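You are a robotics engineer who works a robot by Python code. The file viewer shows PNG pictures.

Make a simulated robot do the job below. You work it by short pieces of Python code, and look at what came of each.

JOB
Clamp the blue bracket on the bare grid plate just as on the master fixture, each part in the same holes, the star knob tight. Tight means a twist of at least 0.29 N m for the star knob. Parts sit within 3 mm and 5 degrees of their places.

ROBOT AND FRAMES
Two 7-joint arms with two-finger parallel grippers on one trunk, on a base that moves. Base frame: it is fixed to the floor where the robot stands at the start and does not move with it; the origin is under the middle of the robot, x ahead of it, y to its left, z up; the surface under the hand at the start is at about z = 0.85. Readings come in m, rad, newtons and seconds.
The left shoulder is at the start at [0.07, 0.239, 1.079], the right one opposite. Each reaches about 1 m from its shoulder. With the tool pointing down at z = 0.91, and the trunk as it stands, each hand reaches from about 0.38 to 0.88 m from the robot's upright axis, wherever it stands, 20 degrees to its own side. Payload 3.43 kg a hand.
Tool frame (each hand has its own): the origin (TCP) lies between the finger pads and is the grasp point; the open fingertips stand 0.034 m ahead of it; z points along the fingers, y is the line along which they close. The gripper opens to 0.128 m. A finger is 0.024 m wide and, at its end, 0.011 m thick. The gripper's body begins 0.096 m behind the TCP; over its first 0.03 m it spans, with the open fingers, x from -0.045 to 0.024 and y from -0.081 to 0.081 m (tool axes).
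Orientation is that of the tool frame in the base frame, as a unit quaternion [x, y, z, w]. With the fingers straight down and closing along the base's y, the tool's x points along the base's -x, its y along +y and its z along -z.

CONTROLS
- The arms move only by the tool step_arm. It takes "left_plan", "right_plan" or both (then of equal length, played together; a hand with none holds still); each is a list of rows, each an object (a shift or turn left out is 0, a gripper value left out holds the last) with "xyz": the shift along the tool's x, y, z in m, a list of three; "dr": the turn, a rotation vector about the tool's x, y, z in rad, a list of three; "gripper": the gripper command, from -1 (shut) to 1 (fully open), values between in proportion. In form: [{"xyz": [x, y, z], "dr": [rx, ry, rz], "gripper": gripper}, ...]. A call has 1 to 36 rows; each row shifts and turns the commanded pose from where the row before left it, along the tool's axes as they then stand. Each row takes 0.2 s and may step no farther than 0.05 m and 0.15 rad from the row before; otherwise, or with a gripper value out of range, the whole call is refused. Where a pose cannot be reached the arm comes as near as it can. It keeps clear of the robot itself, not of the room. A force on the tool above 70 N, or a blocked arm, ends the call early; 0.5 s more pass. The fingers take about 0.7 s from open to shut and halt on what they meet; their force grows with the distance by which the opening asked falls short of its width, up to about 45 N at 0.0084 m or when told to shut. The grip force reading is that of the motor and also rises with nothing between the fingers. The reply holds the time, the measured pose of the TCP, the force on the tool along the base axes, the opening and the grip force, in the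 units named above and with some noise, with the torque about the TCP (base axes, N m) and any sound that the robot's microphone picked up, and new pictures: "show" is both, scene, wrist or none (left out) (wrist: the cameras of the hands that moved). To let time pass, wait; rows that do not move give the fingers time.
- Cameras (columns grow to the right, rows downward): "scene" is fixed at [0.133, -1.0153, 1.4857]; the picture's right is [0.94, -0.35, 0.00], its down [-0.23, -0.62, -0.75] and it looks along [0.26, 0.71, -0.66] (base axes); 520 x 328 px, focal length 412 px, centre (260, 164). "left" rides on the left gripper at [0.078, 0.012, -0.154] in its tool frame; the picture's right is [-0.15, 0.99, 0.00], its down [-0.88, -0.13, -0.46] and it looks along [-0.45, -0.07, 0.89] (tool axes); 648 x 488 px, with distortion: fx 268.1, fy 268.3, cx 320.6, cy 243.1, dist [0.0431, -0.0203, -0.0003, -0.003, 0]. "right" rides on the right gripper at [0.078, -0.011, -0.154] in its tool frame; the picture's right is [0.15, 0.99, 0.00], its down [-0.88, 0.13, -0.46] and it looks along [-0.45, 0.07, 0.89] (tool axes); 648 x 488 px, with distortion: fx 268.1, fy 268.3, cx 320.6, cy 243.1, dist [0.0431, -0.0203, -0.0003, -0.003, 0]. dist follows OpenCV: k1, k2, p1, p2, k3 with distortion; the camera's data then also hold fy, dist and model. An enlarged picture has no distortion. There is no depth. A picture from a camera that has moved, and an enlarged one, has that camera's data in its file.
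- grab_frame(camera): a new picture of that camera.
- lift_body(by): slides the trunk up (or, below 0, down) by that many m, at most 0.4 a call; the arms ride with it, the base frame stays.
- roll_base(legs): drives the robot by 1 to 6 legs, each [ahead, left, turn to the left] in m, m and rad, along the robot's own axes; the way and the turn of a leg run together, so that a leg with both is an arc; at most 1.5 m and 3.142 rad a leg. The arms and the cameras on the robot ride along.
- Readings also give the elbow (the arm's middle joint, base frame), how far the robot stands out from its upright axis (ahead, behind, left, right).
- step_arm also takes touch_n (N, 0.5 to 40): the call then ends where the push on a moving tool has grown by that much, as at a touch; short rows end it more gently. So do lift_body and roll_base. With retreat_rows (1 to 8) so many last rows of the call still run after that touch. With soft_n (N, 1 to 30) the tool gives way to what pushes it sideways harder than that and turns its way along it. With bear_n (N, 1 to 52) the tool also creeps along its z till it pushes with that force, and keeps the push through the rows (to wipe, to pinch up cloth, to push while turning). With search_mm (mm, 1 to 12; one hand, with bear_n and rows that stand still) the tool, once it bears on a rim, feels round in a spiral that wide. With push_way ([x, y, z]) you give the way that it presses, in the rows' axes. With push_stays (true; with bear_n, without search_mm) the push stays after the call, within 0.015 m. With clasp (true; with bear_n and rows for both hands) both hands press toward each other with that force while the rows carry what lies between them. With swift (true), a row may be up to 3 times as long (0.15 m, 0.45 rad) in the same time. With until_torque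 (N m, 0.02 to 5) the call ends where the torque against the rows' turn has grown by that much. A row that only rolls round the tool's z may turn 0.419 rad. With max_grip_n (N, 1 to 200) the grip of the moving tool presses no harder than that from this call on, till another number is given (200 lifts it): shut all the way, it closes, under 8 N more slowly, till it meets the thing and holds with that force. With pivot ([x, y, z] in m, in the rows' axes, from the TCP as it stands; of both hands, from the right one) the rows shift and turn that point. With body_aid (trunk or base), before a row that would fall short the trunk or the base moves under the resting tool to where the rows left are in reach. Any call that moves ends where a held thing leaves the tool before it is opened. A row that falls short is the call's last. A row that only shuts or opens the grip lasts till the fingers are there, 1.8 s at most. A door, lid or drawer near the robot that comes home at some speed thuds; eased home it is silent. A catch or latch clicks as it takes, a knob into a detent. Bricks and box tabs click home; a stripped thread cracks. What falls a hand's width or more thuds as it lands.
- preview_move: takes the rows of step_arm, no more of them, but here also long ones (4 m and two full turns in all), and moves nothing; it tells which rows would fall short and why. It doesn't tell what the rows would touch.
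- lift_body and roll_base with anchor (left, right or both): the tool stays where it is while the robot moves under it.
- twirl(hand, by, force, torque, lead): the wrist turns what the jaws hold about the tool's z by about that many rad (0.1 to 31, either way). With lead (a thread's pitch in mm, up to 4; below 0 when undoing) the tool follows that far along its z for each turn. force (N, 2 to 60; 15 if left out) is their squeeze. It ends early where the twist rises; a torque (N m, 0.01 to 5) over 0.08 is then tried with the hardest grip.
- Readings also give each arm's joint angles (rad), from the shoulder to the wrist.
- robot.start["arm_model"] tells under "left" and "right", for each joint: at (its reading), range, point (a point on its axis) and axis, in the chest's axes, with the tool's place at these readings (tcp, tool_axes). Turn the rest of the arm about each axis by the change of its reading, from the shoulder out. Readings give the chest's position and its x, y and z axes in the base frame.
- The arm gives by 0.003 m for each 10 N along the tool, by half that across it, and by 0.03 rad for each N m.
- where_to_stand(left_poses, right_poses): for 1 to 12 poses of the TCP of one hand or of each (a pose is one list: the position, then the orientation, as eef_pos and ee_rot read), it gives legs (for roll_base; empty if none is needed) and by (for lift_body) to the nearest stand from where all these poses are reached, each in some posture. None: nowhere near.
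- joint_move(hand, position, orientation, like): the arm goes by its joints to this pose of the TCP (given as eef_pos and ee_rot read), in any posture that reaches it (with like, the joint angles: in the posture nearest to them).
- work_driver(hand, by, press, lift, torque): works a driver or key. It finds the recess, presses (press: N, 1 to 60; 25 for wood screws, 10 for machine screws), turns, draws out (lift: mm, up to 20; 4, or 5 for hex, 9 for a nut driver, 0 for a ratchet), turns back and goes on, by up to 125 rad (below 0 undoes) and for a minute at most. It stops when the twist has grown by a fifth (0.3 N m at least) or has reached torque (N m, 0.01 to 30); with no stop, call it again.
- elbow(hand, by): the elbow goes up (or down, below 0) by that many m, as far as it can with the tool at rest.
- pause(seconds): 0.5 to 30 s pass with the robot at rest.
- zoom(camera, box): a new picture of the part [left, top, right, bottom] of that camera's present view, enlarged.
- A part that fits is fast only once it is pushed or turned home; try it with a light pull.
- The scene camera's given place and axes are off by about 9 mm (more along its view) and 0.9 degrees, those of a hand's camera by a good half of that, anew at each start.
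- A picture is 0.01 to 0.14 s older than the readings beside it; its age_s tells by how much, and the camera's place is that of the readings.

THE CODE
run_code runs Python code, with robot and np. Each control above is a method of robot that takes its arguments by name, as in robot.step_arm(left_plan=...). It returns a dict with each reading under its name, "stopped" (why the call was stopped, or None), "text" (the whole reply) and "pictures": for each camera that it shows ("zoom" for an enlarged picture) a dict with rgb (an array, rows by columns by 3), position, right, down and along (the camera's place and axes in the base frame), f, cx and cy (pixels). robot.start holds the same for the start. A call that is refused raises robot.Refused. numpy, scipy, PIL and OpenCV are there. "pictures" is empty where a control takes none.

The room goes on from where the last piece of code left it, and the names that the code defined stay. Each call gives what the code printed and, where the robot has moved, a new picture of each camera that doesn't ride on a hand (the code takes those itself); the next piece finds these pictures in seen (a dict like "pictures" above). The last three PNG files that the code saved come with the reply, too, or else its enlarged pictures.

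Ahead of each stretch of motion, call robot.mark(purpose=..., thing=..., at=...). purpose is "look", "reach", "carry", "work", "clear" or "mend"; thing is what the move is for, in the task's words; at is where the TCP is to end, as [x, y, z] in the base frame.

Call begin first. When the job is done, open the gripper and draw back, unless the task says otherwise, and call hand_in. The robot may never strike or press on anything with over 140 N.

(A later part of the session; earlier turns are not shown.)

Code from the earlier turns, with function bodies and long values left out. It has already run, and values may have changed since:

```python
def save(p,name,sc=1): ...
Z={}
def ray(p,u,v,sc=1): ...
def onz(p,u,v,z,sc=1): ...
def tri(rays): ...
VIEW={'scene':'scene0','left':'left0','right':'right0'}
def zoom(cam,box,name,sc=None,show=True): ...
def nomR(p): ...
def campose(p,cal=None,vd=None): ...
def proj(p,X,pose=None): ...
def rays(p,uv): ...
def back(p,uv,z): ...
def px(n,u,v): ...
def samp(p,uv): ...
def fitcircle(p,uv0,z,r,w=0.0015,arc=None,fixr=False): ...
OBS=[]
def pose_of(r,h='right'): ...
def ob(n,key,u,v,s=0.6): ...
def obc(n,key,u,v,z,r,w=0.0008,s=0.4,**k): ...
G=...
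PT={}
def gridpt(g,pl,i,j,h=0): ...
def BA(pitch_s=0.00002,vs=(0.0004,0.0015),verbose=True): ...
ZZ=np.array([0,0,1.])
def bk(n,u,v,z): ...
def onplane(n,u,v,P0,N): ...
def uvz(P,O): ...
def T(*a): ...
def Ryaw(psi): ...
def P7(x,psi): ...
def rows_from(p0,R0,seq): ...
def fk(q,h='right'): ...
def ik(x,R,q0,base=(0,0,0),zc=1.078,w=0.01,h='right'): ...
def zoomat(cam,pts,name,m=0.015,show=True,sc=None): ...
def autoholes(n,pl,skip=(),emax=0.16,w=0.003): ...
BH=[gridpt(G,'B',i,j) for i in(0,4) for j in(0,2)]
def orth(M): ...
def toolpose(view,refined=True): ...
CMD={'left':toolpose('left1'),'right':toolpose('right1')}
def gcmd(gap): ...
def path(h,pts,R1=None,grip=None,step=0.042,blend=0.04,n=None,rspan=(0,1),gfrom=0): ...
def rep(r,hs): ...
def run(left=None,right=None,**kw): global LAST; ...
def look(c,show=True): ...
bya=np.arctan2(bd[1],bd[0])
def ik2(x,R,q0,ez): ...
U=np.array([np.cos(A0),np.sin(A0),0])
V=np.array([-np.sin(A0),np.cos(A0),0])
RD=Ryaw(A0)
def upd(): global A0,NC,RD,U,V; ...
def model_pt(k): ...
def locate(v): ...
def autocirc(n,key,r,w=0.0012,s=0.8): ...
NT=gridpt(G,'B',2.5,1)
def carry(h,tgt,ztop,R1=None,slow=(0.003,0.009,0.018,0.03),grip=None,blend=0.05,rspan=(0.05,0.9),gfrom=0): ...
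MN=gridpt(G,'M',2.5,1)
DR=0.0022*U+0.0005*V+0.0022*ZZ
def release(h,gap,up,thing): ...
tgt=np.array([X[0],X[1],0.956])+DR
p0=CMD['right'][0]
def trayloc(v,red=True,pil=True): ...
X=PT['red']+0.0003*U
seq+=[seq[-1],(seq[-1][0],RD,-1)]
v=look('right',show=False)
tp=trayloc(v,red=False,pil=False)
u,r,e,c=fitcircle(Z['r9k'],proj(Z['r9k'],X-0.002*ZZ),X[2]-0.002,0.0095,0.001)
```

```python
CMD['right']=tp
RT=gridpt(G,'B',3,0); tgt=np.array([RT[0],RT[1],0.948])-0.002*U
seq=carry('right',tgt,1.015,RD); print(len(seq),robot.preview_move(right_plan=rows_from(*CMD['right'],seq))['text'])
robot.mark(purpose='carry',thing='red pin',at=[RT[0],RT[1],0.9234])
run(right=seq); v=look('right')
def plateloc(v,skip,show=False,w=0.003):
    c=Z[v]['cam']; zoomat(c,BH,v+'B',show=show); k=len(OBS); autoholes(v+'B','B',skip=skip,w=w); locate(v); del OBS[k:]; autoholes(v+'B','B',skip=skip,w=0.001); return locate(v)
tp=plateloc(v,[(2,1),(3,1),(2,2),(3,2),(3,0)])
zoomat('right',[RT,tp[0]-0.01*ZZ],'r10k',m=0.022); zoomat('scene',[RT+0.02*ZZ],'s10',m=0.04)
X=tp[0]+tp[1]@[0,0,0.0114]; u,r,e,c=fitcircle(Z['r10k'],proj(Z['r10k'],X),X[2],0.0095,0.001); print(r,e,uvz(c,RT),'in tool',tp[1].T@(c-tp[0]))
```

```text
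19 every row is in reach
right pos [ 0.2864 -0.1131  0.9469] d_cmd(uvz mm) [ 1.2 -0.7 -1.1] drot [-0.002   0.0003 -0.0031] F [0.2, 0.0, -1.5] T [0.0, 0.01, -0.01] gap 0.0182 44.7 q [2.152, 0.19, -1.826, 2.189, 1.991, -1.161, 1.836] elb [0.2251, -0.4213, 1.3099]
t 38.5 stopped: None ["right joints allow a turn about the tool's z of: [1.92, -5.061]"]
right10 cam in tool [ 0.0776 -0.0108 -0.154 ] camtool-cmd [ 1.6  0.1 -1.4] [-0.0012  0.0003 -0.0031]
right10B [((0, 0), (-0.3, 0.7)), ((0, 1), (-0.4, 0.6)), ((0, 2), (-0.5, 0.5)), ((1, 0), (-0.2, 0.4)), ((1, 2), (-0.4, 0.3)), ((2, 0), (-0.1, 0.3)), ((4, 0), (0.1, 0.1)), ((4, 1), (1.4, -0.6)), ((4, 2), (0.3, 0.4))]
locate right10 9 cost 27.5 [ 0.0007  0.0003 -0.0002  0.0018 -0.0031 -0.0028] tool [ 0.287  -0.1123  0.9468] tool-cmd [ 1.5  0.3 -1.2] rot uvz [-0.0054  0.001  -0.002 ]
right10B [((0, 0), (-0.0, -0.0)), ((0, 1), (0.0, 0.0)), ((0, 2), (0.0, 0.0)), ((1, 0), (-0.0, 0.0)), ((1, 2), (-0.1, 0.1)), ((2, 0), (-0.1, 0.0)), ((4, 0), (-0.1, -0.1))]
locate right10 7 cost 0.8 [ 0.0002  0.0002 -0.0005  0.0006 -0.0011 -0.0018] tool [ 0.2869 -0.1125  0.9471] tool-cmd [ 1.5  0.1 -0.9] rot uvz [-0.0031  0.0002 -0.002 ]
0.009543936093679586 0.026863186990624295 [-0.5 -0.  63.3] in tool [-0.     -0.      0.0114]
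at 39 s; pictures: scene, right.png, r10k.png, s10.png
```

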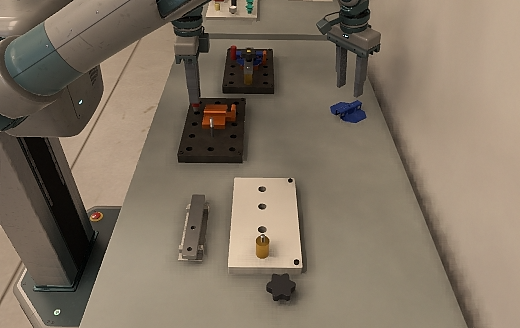

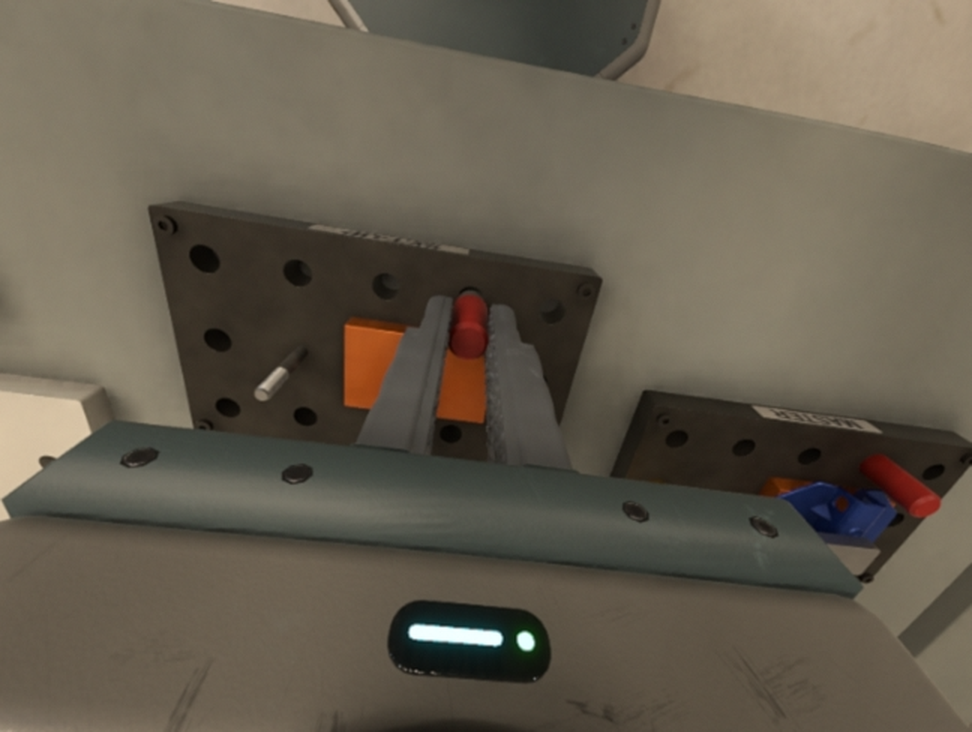

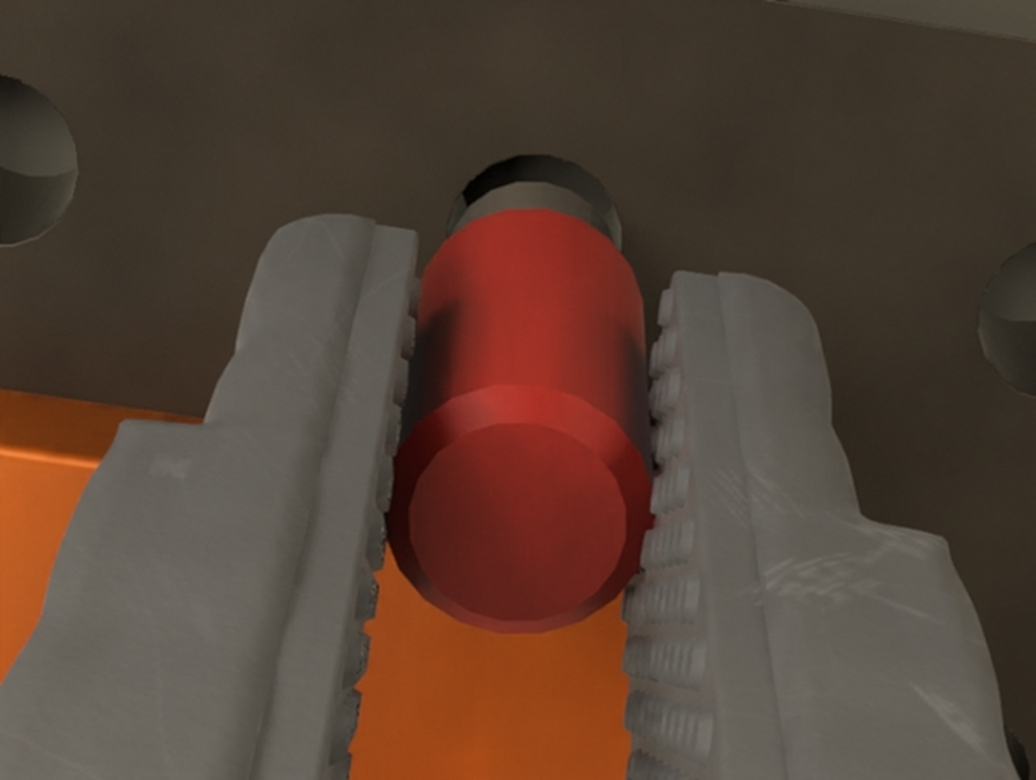

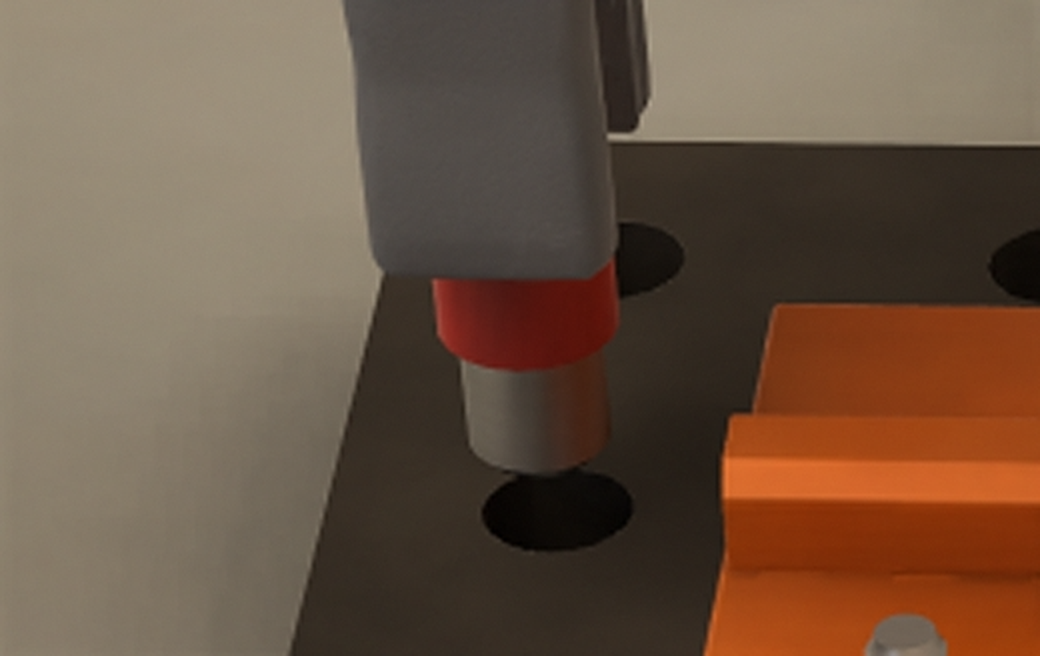

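```python
CMD['right']=tp
t=RT
seq=[(np.array([t[0],t[1],z]),RD,None) for z in (0.945,0.941,0.937,0.933,0.929,0.926,0.9235,0.9215,0.9195)]
run(right=seq,touch_n=12); v=look('right',show=False)
tp=plateloc(v,[(2,1),(3,1),(2,2),(3,2),(3,0),(4,1),(4,2)])
zoomat('right',[RT,tp[0]-0.01*ZZ],'r11k',m=0.022); zoomat('scene',[RT+0.02*ZZ],'s11',m=0.04); zoom('right',[195,115,325,185],'lab2')
X=tp[0]+tp[1]@[0,0,0.0114]; u,r,e,c=fitcircle(Z['r11k'],proj(Z['r11k'],X),X[2],0.0095,0.001); print(r,e,uvz(c,RT),'in tool',tp[1].T@(c-tp[0]))
```

```text
right pos [ 0.2868 -0.1114  0.9224] d_cmd(uvz mm) [-1.   1.1  2.9] drot [-0.0023 -0.0016 -0.0031] F [1.2, -1.1, 9.7] T [-0.01, 0.06, 0.0] gap 0.0182 45.3 q [2.119, 0.175, -1.859, 2.203, 1.929, -1.131, 1.869] elb [0.2365, -0.4163, 1.295]
t 40.6 stopped: None ["right joints allow a turn about the tool's z of: [1.92, -4.887]"]
right11 cam in tool [ 0.078  -0.0126 -0.1546] camtool-cmd [-1.4  0.2  3. ] [-0.0013  0.0004  0.0004]
right11B [((0, 0), (-1.6, 0.8)), ((0, 1), (-1.9, 0.9)), ((0, 2), (-2.1, 1.1)), ((1, 0), (-1.7, 0.5)), ((1, 2), (-2.2, 0.8)), ((2, 0), (-1.8, 0.2)), ((4, 0), (-1.9, -0.2))]
locate right11 7 cost 2.0 [ 0.0001  0.0016 -0.0001 -0.0007 -0.0019  0.0013] tool [ 0.2875 -0.1126  0.9234] tool-cmd [0.1 0.2 3.9] rot uvz [-0.0023 -0.0009 -0.0016]
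right11B [((0, 0), (-0.0, 0.0)), ((0, 1), (-0.0, 0.0)), ((0, 2), (0.1, 0.0)), ((1, 0), (-0.0, -0.0)), ((1, 2), (0.1, 0.0)), ((2, 0), (-0.0, -0.0)), ((4, 0), (0.0, -0.0))]
locate right11 7 cost 2.0 [ 0.0001  0.0016 -0.0001 -0.0008 -0.0019  0.0013] tool [ 0.2875 -0.1126  0.9234] tool-cmd [0.1 0.2 3.9] rot uvz [-0.0023 -0.001  -0.0016]
0.009569148281774166 0.024852932576798832 [ 0.2  0.2 39.7] in tool [-0.0001  0.      0.0114]
at 41 s; pictures: scene, r11k.png, s11.png, lab2.png
```

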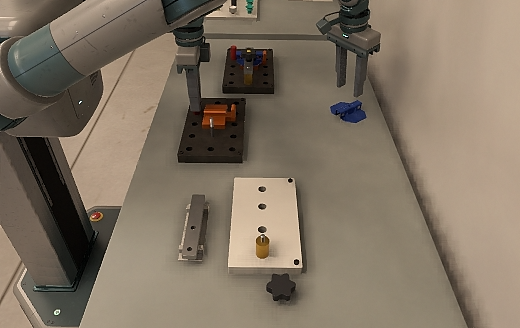

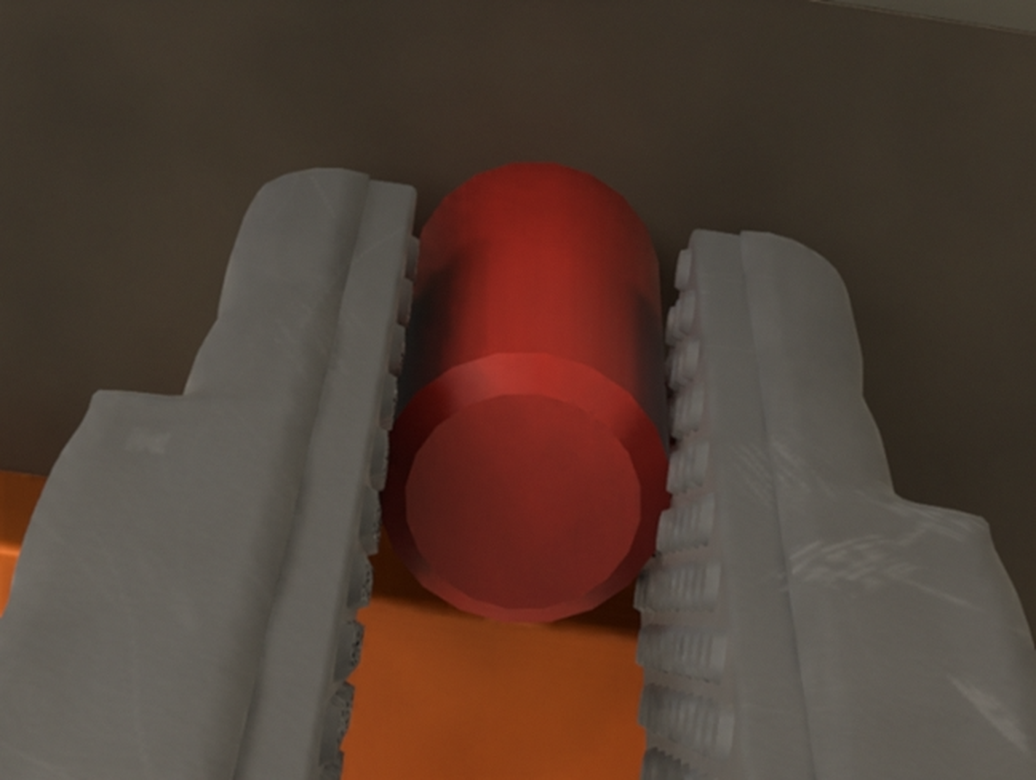

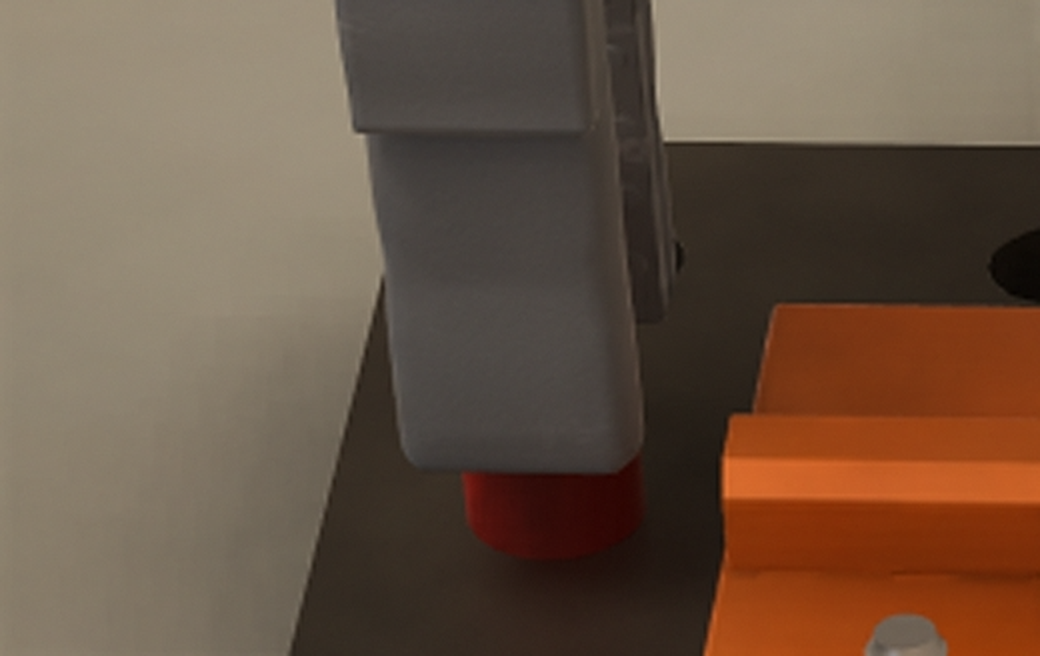

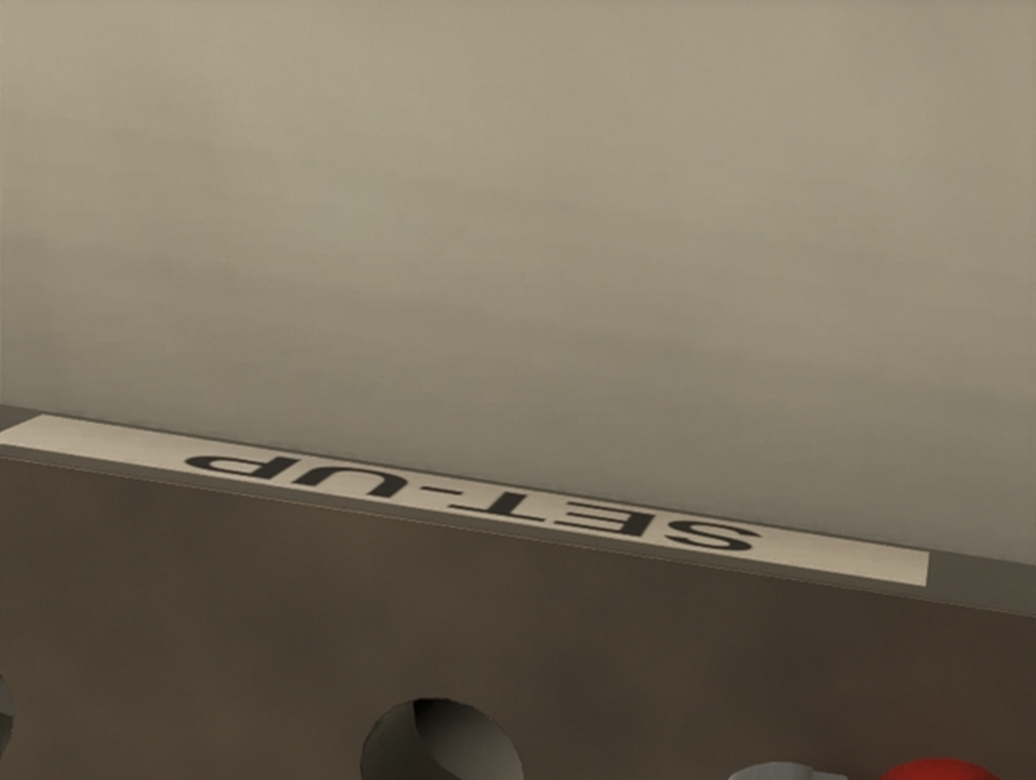

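```python
release('right',0.042,0.048,'red pin')
X=PT['pilsh']; tgt=np.array([X[0],X[1],0.953]); p0=CMD['right'][0]
robot.mark(purpose='reach',thing='brass pillar',at=[X[0],X[1],0.916])
run(right=path('right',[[p0[0],p0[1],0.995],[tgt[0],tgt[1],0.995],tgt],RD)); v=look('right')
tp=trayloc(v,red=False)
```

```text
right pos [ 0.2891 -0.1125  0.966 ] d_cmd(uvz mm) [ 1.6  0.8 -1.5] drot [-0.0016  0.0023 -0.0012] F [0.5, 0.0, -0.1] T [-0.01, 0.03, -0.01] gap 0.0422 0.0 q [2.168, 0.204, -1.789, 2.168, 2.033, -1.201, 1.81] elb [0.2186, -0.4241, 1.3143]
t 42.6 stopped: None ["right joints allow a turn about the tool's z of: [1.92, -5.061]"]
right pos [ 0.2952 -0.588   0.9524] d_cmd(uvz mm) [-0.1  0.9 -0.6] drot [ 0.002  -0.0003 -0.0012] F [0.1, -0.6, -0.6] T [-0.03, 0.04, 0.03] gap 0.0422 0.1 q [2.101, 1.103, -1.981, 1.824, 1.808, -1.576, 0.674] elb [-0.0375, -0.6641, 1.179]
t 46.8 stopped: None ["right joints allow a turn about the tool's z of: [2.269, -3.665]"]
right12 cam in tool [ 0.0791 -0.0124 -0.1533] camtool-cmd [-0.8  0.2 -1.4] [ 0.0028 -0.0031  0.    ]
right12t th0 8.51 0.022 [-0.5  0.2  0. ]
right12t th1 8.51 0.021 [-0.5  0.3  0. ]
locate right12 2 cost 0.3 [-0.0004  0.0003 -0.0001 -0.0007 -0.0002 -0.0003] tool [ 0.2945 -0.5889  0.9519] tool-cmd [-0.4 -0.2 -1.1] rot uvz [ 0.0035 -0.0027  0.0002]
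right12k pilsh 11.98 0.014 [ 0.1 -0.   0. ]
right12B []
locate right12 3 cost 0.3 [-0.0004  0.0002 -0.0001 -0.0008 -0.0003  0.0004] tool [ 0.2944 -0.5889  0.9518] tool-cmd [-0.5 -0.2 -1.2] rot uvz [ 0.0037 -0.0028 -0.0005]
at 47 s; pictures: scene, right.png, right12k.png
```

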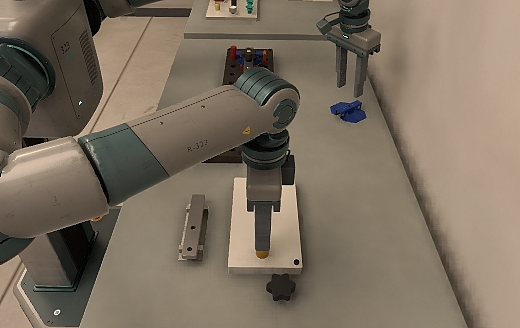

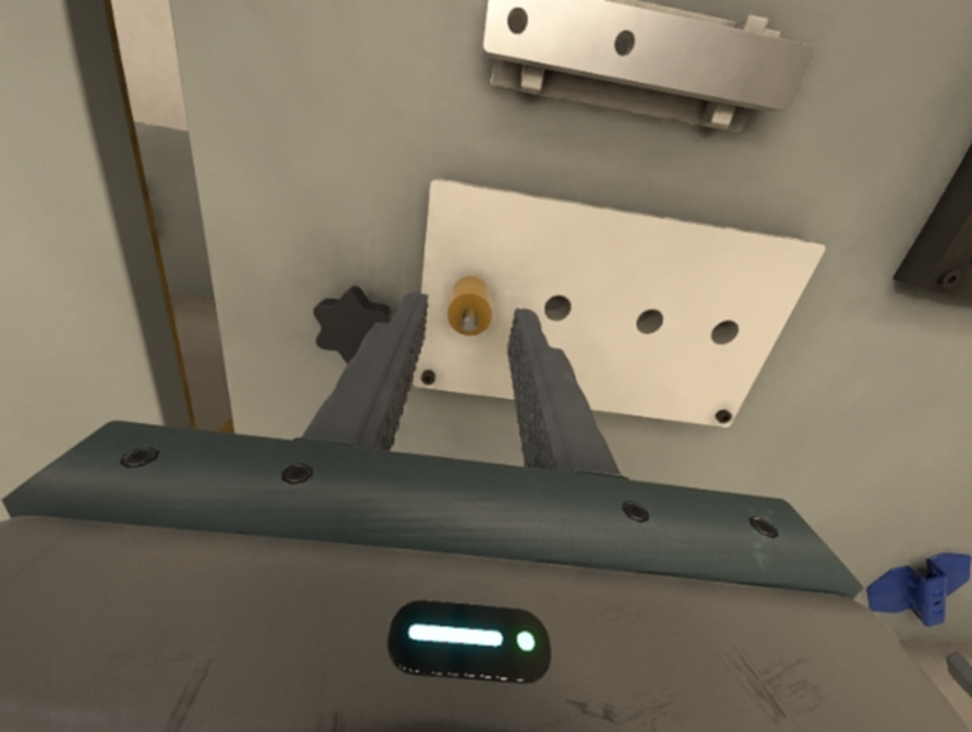

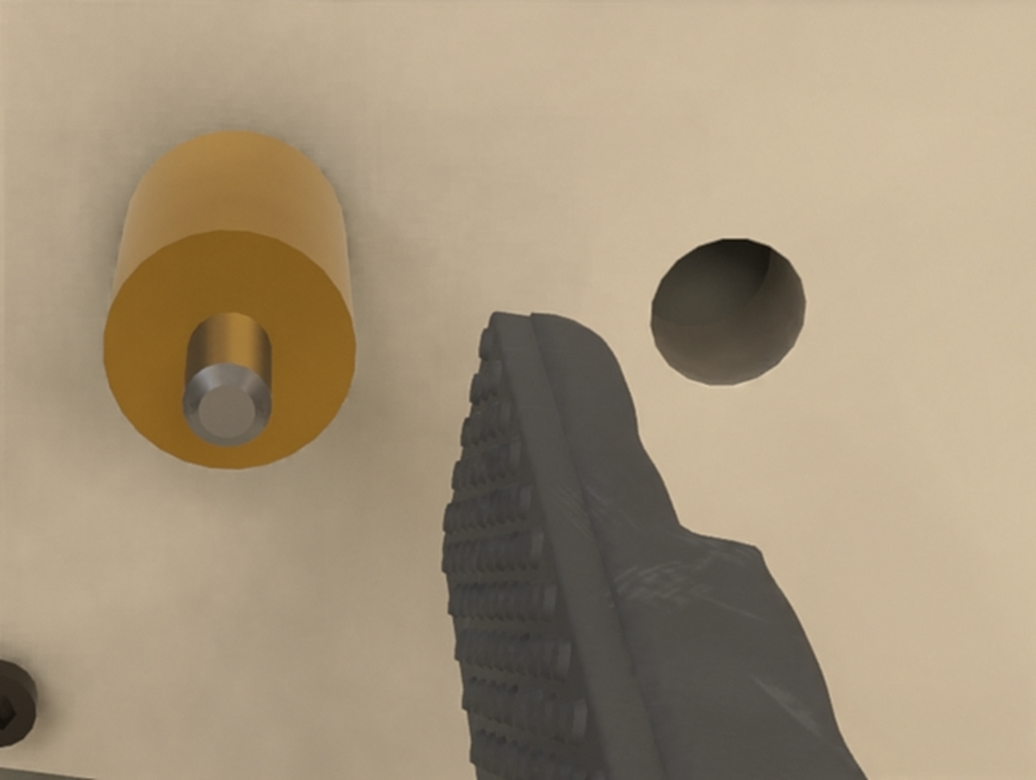

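```python
zoomat('right',[PT['sh0'],PT['sh1']],'r12s',m=0.02,show=False)
for k in('sh0','sh1'): autocirc('r12s',k,0.0047,w=0.002)
tp=locate(v); CMD['right']=tp
X=PT['pilsh']+0.0003*U
seq=path('right',[[X[0],X[1],0.916]],RD,n=3); seq+=[seq[-1],(seq[-1][0],RD,-1)]
r=run(right=seq); v=look('right',show=False); tp=trayloc(v,red=False,pil=False)
zoomat('right',[X,X-0.04*ZZ],'r13k',m=0.022,show=False)
u,rr,e,c=fitcircle(Z['r13k'],proj(Z['r13k'],X),X[2],0.012,0.001); INH=tp[1].T@(c-tp[0]); print(rr,e,uvz(c,X),'in tool',INH); ZSEAT=tp[0][2]+0.002
assert 0.021<r['right_finger_gap']<0.025 and np.abs(INH[:2]).max()<0.002
CMD['right']=tp
PL=gridpt(G,'B',0,1); tgt=np.array([PL[0],PL[1],ZSEAT+0.026])-0.001*U
seq=carry('right',tgt,0.985,RD); print(len(seq),robot.preview_move(right_plan=rows_from(*CMD['right'],seq))['text'])
robot.mark(purpose='carry',thing='brass pillar',at=[PL[0],PL[1],ZSEAT])
run(right=seq); v=look('right')
tp=plateloc(v,[(2,1),(3,1),(2,2),(3,2),(3,0),(0,1),(0,2),(4,0),(4,2),(1,2)])
zoomat('right',[PL,tp[0]-0.01*ZZ],'r14k',m=0.022); zoomat('scene',[PL+0.02*ZZ],'s14',m=0.04)
X=tp[0]+tp[1]@INH; u,rr,e,c=fitcircle(Z['r14k'],proj(Z['r14k'],X),X[2],0.012,0.001); print(rr,e,uvz(c,PL),'in tool',tp[1].T@(c-tp[0]))
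```

```text
r12s sh0 4.73 0.017 [-0.2  0.1  0. ]
r12s sh1 4.72 0.024 [-0.1  0.1  0. ]
locate right12 5 cost 0.8 [-0.0007  0.      0.0001 -0.0014  0.0008  0.0001] tool [ 0.2945 -0.589   0.9516] tool-cmd [-0.4 -0.2 -1.4] rot uvz [ 0.0046 -0.0032  0.0003]
right pos [ 0.2953 -0.5899  0.9171] d_cmd(uvz mm) [ 0.3 -0.8  1.1] drot [-0.0032  0.0046  0.0008] F [0.0, 0.1, -1.0] T [0.01, 0.02, 0.01] gap 0.0231 45.3 q [2.039, 1.108, -1.99, 1.847, 1.761, -1.524, 0.688] elb [-0.0343, -0.6655, 1.1655]
t 48.3 stopped: None ["right joints allow a turn about the tool's z of: [2.269, -3.665]"]
right13 cam in tool [ 0.0787 -0.0095 -0.1524] camtool-cmd [-0.2  1.  -0.7] [-0.0034  0.0039 -0.0002]
right13t th0 8.45 0.024 [-0.  -0.8  0. ]
right13t th1 8.46 0.025 [-0.1 -0.4  0. ]
locate right13 2 cost 0.9 [-0.0004  0.0002 -0.0008 -0.0004  0.0015 -0.0005] tool [ 0.2952 -0.5881  0.9161] tool-cmd [-0.4  0.8  0.1] rot uvz [-0.0034  0.0023  0.0009]
Traceback (most recent call last):
  File "code39", line 7, in <module>
    r=run(right=seq); v=look('right',show=False); tp=trayloc(v,red=False,pil=False)
                                                     ~~~~~~~^^^^^^^^^^^^^^^^^^^^^^^
  File "code34", line 20, in trayloc
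    n=v+'B'; zoomat('right',[gridpt(G,'B',0,1),gridpt(G,'B',0,2)],n,m=0.03,show=False); autoholes(n,'B')
             ~~~~~~^^^^^^^^^^^^^^^^^^^^^^^^^^^^^^^^^^^^^^^^^^^^^^^^^^^^^^^^^^^^^^^^^^^
  File "code18", line 8, in zoomat
    return zoom(cam,[max(0,lo[0]),max(0,lo[1]),min(W,hi[0]),min(H,hi[1])],name,show=show,sc=sc)
  File "code8", line 10, in zoom
    r=robot.zoom(camera=cam,box=[int(round(b)) for b in box]); p=r['pictures']['zoom']; p['cam']=cam;p['view']=VIEW[cam];p['sc']=sc; Z[name]=p
Refused: 665 is not a number from 0 to 648
at 48 s; pictures: scene, 146_zoom.png, 149_zoom.png
```

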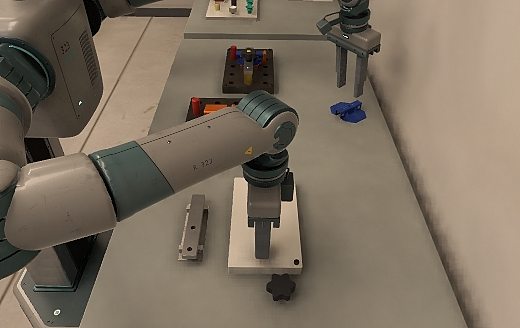

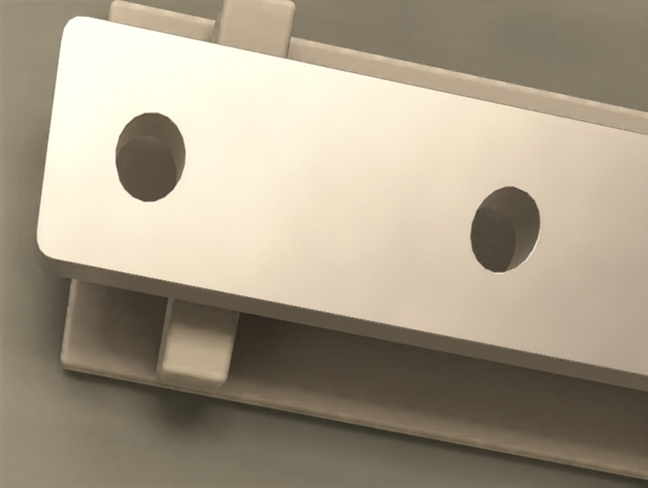

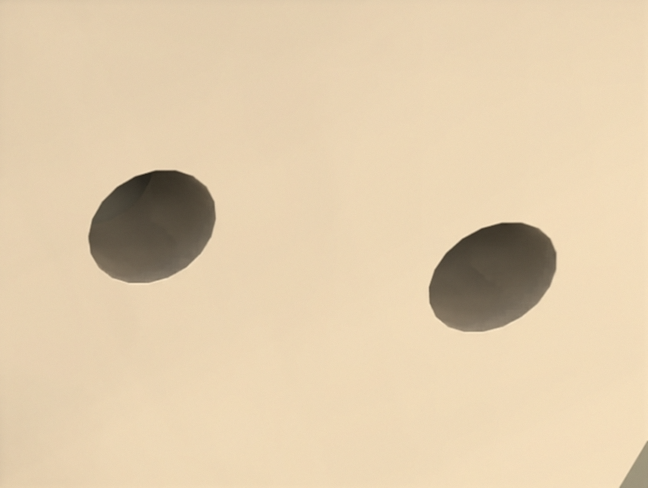

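```python
tp=toolpose(v)
zoomat('right',[X,X-0.04*ZZ],'r13k',m=0.022,show=False)
u,rr,e,c=fitcircle(Z['r13k'],proj(Z['r13k'],X),X[2],0.012,0.0015); INH=tp[1].T@(c-tp[0]); print(rr,e,uvz(c,X),'in tool',INH); ZSEAT=tp[0][2]+0.002
assert np.abs(INH[:2]).max()<0.002
PL=gridpt(G,'B',0,1); tgt=np.array([PL[0],PL[1],ZSEAT+0.026])-0.001*U
seq=carry('right',tgt,0.985,RD); print(len(seq),robot.preview_move(right_plan=rows_from(*CMD['right'],seq))['text'])
robot.mark(purpose='carry',thing='brass pillar',at=[PL[0],PL[1],ZSEAT])
run(right=seq); v=look('right')
tp=plateloc(v,[(2,1),(3,1),(2,2),(3,2),(3,0),(0,1),(0,2),(4,0),(4,2),(1,2)])
zoomat('right',[PL,tp[0]-0.01*ZZ],'r14k',m=0.022); zoomat('scene',[PL+0.02*ZZ],'s14',m=0.04)
X=tp[0]+tp[1]@INH; u,rr,e,c=fitcircle(Z['r14k'],proj(Z['r14k'],X),X[2],0.012,0.001); print(rr,e,uvz(c,PL),'in tool',tp[1].T@(c-tp[0]))
```

```text
0.011980460290422719 0.02376338032134509 [-0.   0.8  0. ] in tool [-0.0004 -0.      0.0114]
15 every row is in reach
right pos [ 0.2817 -0.2699  0.9441] d_cmd(uvz mm) [-0.7  0.4  0. ] drot [-0.0032  0.0046  0.0008] F [0.1, 0.0, -1.8] T [0.01, 0.03, -0.03] gap 0.0231 45.1 q [2.108, 0.592, -1.885, 2.276, 1.915, -1.302, 1.564] elb [0.135, -0.5597, 1.2637]
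t 52.3 stopped: None ["right joints allow a turn about the tool's z of: [1.92, -4.712]"]
right14 cam in tool [ 0.0786 -0.0097 -0.1539] camtool-cmd [-1.   2.1 -0.3] [-0.004   0.0031  0.001 ]
right14B [((0, 0), (-0.5, 0.7)), ((1, 0), (-0.5, 0.5)), ((2, 0), (-0.7, 0.4)), ((4, 1), (-0.5, 0.0))]
locate right14 4 cost 2.4 [-0.0007  0.0005 -0.0005 -0.0008  0.     -0.0005] tool [ 0.2821 -0.2689  0.9446] tool-cmd [-0.6  1.4  0.5] rot uvz [-0.0049  0.0007  0.0014]
right14B [((0, 0), (0.1, 0.0)), ((1, 0), (-0.0, -0.0)), ((2, 0), (-0.2, -0.0)), ((4, 1), (0.1, -0.0))]
locate right14 4 cost 2.4 [-0.0007  0.0005 -0.0005 -0.0008  0.     -0.0005] tool [ 0.2821 -0.2689  0.9446] tool-cmd [-0.6  1.4  0.5] rot uvz [-0.0049  0.0007  0.0014]
0.012008976645235462 0.021788363744562354 [-1.2  1.4 60.8] in tool [-0.0005 -0.      0.0114]
at 52 s; pictures: scene, right.png, r14k.png, s14.png
```

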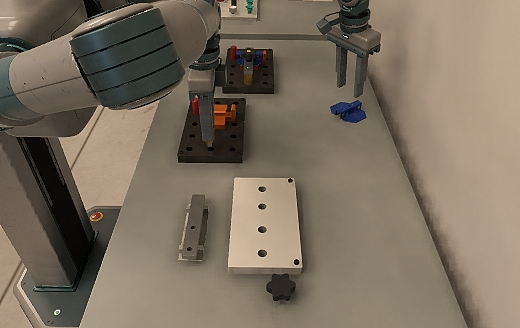

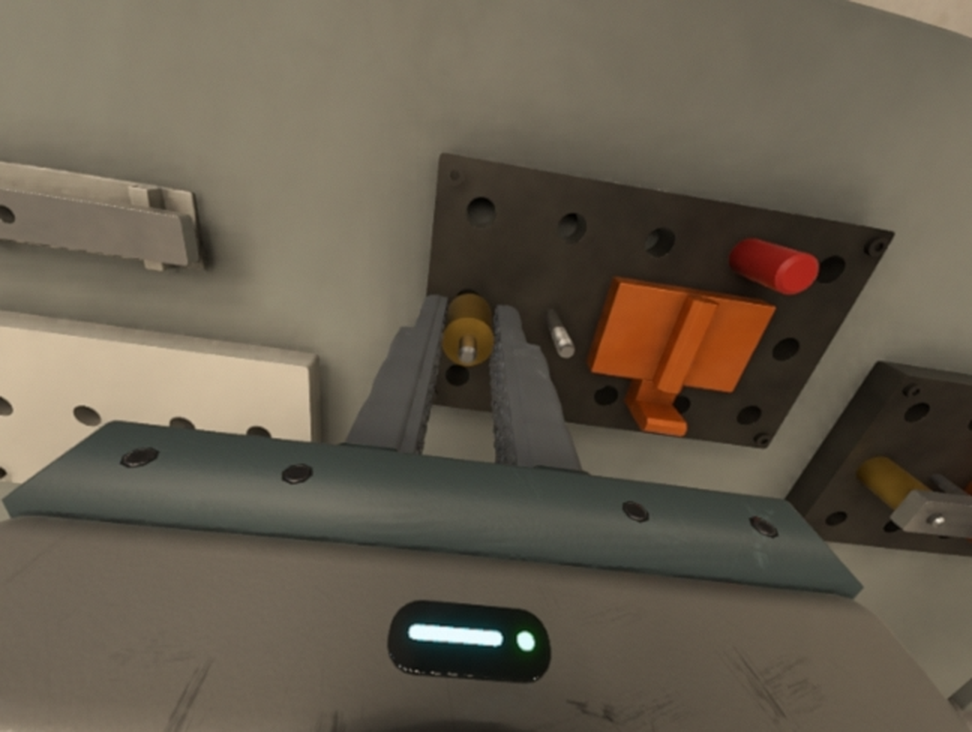

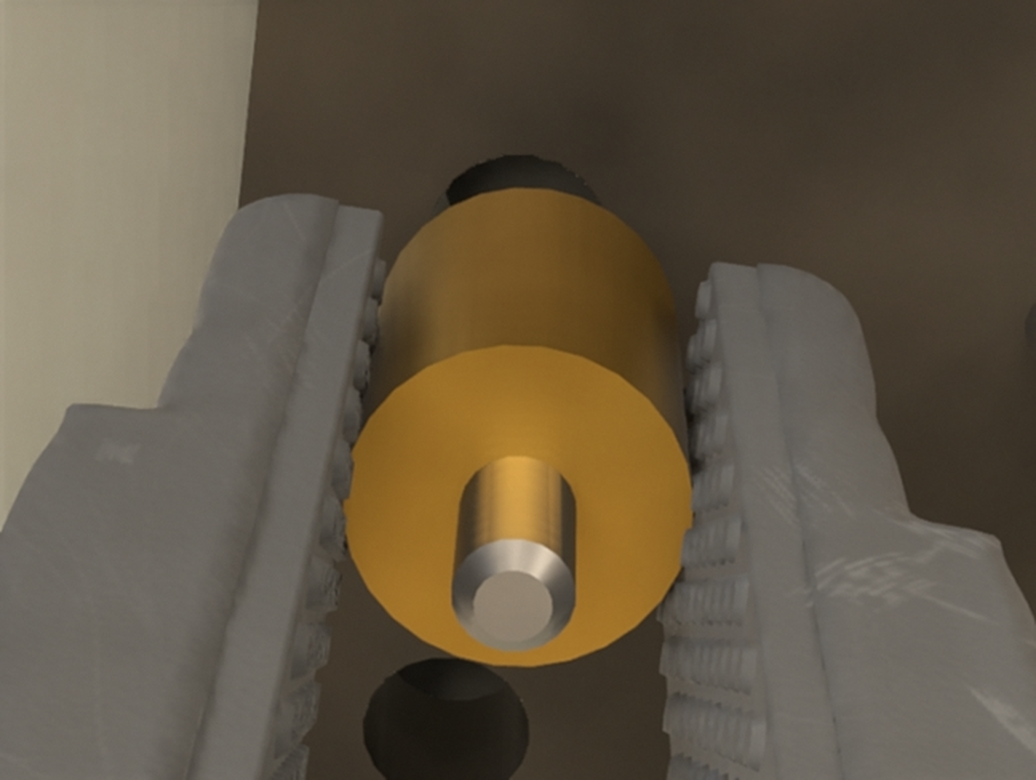

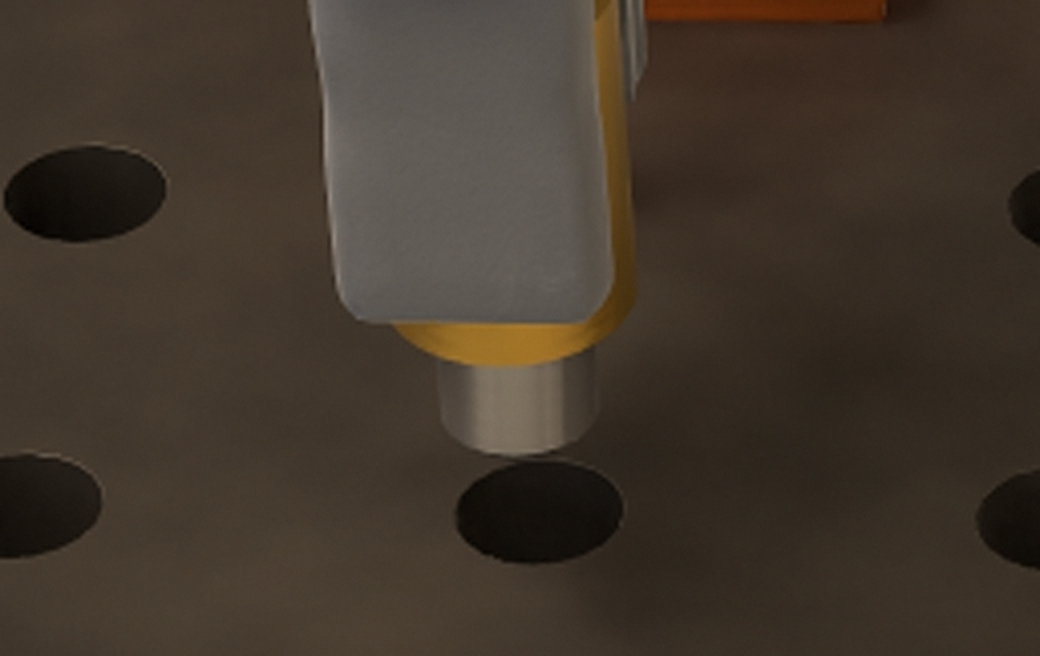

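```python
CMD['right']=tp
t=PL-0.0004*U+0.0001*V
seq=[(np.array([t[0],t[1],ZSEAT+z]),RD,None) for z in (0.024,0.02,0.016,0.012,0.008,0.004,0.001,-0.0015,-0.004)]
run(right=seq,touch_n=12); v=look('right',show=False)
tp=plateloc(v,[(2,1),(3,1),(2,2),(3,2),(3,0),(0,1),(0,2),(4,0),(4,2),(1,2)])
zoomat('scene',[PL+0.02*ZZ],'s15',m=0.04); print(ZSEAT)
# the left camera, standing over the bracket
vl=VIEW['left']; zoomat('left',[PT['bh']-0.01*ZZ],'l2b',m=0.058); zoomat('scene',[PT['bh']+0.02*ZZ],'s15b',m=0.055)
```

```text
right pos [ 0.2828 -0.2718  0.918 ] d_cmd(uvz mm) [ 0.4 -1.1  3.9] drot [0.0066 0.0029 0.0008] F [0.5, 1.4, 0.2] T [0.02, -0.01, -0.01] gap 0.0231 45.1 q [2.059, 0.6, -1.909, 2.292, 1.847, -1.272, 1.581] elb [0.1417, -0.5702, 1.2446]
t 55.0 stopped: stopped in row 9 (right hand): the force on the tool changed by as much as was asked; the commanded pose now lies on the row's line, as far along as the tool got ["right joints allow a turn about the tool's z of: [1.745, -4.712]", "stopped in row 9 (right hand): the force on the tool changed by as much as was asked; the commanded pose now lies on the row's line, as far along as the tool got"]
right15 cam in tool [ 0.0793 -0.0111 -0.1548] camtool-cmd [-1.  -0.6  4.4] [0.0076 0.003  0.0022]
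right15B [((1, 0), (-1.9, 0.3)), ((2, 0), (-1.9, 0.2)), ((4, 1), (-1.9, 0.0))]
locate right15 3 cost 1.4 [-0.0005  0.0013  0.0005 -0.0024 -0.0003 -0.0007] tool [ 0.2832 -0.2717  0.9188] tool-cmd [ 0.8 -0.8  4.7] rot uvz [0.0059 0.003  0.0027]
right15B [((1, 0), (0.0, 0.0)), ((2, 0), (-0.0, -0.0)), ((4, 1), (0.0, -0.0))]
locate right15 3 cost 1.4 [-0.0005  0.0013  0.0005 -0.0024 -0.0003 -0.0007] tool [ 0.2832 -0.2717  0.9188] tool-cmd [ 0.8 -0.8  4.7] rot uvz [0.0059 0.003  0.0027]
0.9180816762718982
at 55 s; pictures: scene, s15.png, l2b.png, s15b.png
```

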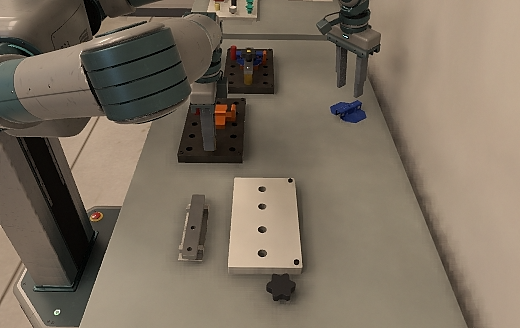

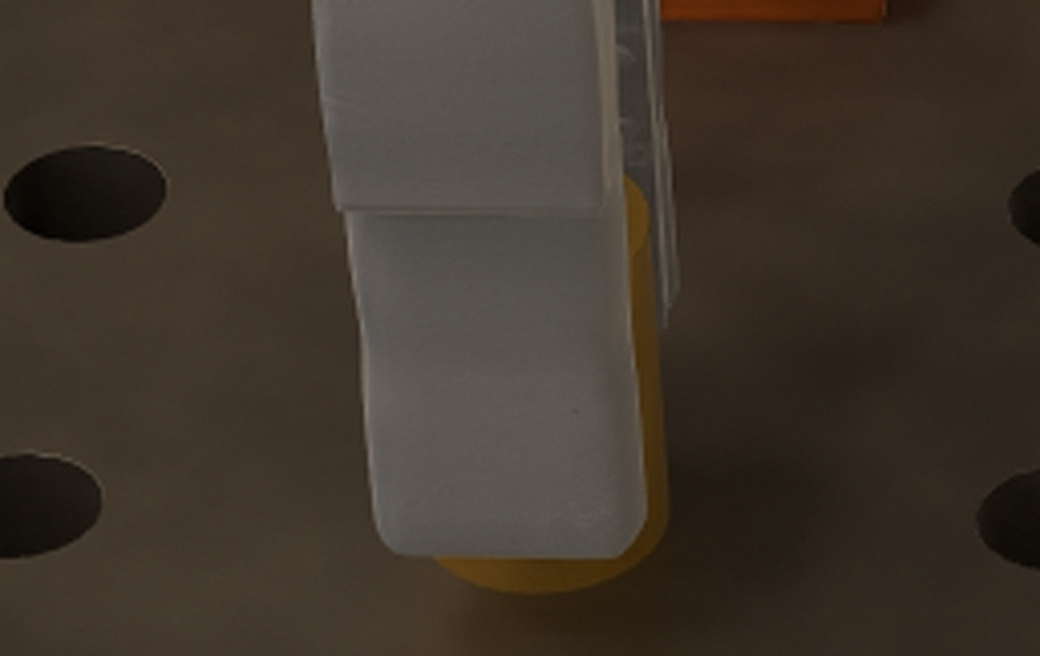

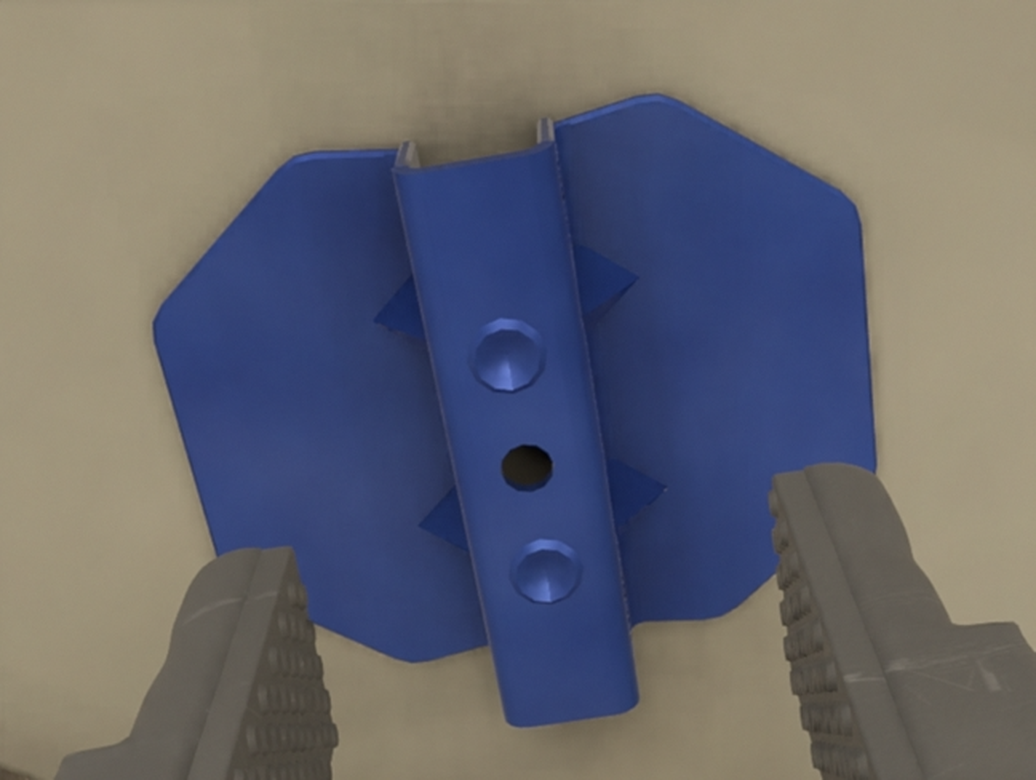

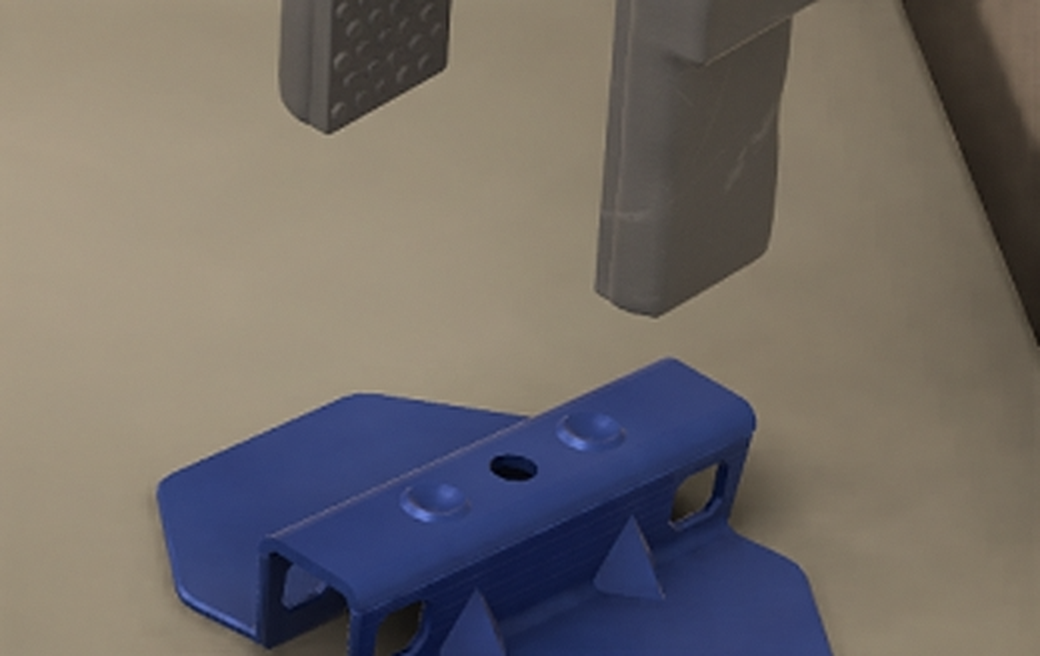

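```python
CMD['right']=tp
release('right',0.042,0.05,'brass pillar')
sd=PT['sh1']-PT['sh0']; sya=np.arctan2(sd[1],sd[0]); SV=np.array([np.cos(sya),np.sin(sya),0]); print(np.rad2deg(sya),np.linalg.norm(sd))
SG=PT['sh1']+0.018*SV; RS=Ryaw(sya)
tgt=np.array([SG[0],SG[1],0.925]); p0=CMD['right'][0]
seq=path('right',[[p0[0],p0[1],0.985],[tgt[0],tgt[1],0.975],tgt],RS,gcmd(0.046),rspan=(0.03,0.95))
t=robot.preview_move(right_plan=rows_from(*CMD['right'],seq+[(tgt-0.03*ZZ,RS)]))['text']; print(len(seq),t); assert 'every row' in t
robot.mark(purpose='reach',thing='strap',at=[SG[0],SG[1],0.897])
run(right=seq); vr=look('right')
ob('l2b',('P','bh'),527,467); ob('l2b',('P','b1'),506,358,1); ob('l2b',('P','b2'),547,574,1)
tl=locate(vl)
BU=np.array([np.cos(bya),np.sin(bya),0]); BV=np.cross(ZZ,BU)
def buv(P): return (np.array([(P-PT['bh'])@BU,(P-PT['bh'])@BV,P[2]-0.85])*1000).round(1)
for a,b in [((393,171),(352,603)),((553,143),(260,545)),((636,706),(668,358)),((508,724),(755,420)),((638,278),None),((374,320),None),((418,526),(666,598)),((859,208),(158,485)),((153,325),None)]:
    print(buv(T(('l2b',*a),('s15b',*b))[0]) if b else buv(bk('l2b',*a,0.8515)))
print('finger by scene',[ (tl[1].T@(onplane('s15b',*q,tl[0]+tl[1][:,1]*0.026,tl[1][:,1])-tl[0])) for q in[(329,134),(447,68)]])
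zoomat('scene',BH,'s16',m=0.02)
```

```text
right pos [ 0.2829 -0.2723  0.9667] d_cmd(uvz mm) [-0.1 -0.7 -2.1] drot [-0.0098  0.0038  0.0001] F [0.0, -0.2, -0.1] T [-0.03, 0.0, 0.02] gap 0.0421 0.1 q [2.131, 0.609, -1.845, 2.251, 1.969, -1.346, 1.531] elb [0.1276, -0.5658, 1.269]
t 56.6 stopped: None ["right joints allow a turn about the tool's z of: [1.92, -4.712]"]
70.00902042469714 0.049935653590775696
14 every row is in reach
right pos [ 0.1966 -0.4788  0.9261] d_cmd(uvz mm) [-0.3 -1.1  1.1] drot [-0.0016 -0.0011 -0.0037] F [-0.1, 0.3, -0.9] T [0.01, -0.02, -0.04] gap 0.0459 0.0 q [1.988, 1.23, -1.789, 2.318, 1.785, -1.607, -0.49] elb [-0.0815, -0.674, 1.1464]
t 59.8 stopped: None ["right joints allow a turn about the tool's z of: [3.491, -2.443]"]
right16 cam in tool [ 0.0763 -0.0098 -0.1533] camtool-cmd [-2.3  0.4  0.1] [-0.0015  0.0008 -0.0022]
locate left2 3 cost 2.5 [ 0.0004  0.0005  0.0001 -0.0011  0.0003  0.0011] tool [ 0.6708 -0.2102  0.9532] tool-cmd [-1.2  2.1 -1.4] rot uvz [-0.0026  0.0016 -0.0046]
[-41.   -9.3  18.8]
[-40.5  10.   18. ]
[42.1  9.6 19.1]
[41.8 -8.9 18.3]
[-15.4  18.4   1.5]
[-15.4 -17.8   1.5]
[ 16.8 -18.    1.8]
[-19.7  48.7   0.1]
[-19.7 -47.6   1.5]
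finger by scene [array([0.0113, 0.026 , 0.0337]), array([-0.0117,  0.026 ,  0.0338])]
at 60 s; pictures: scene, right.png, s16.png
```

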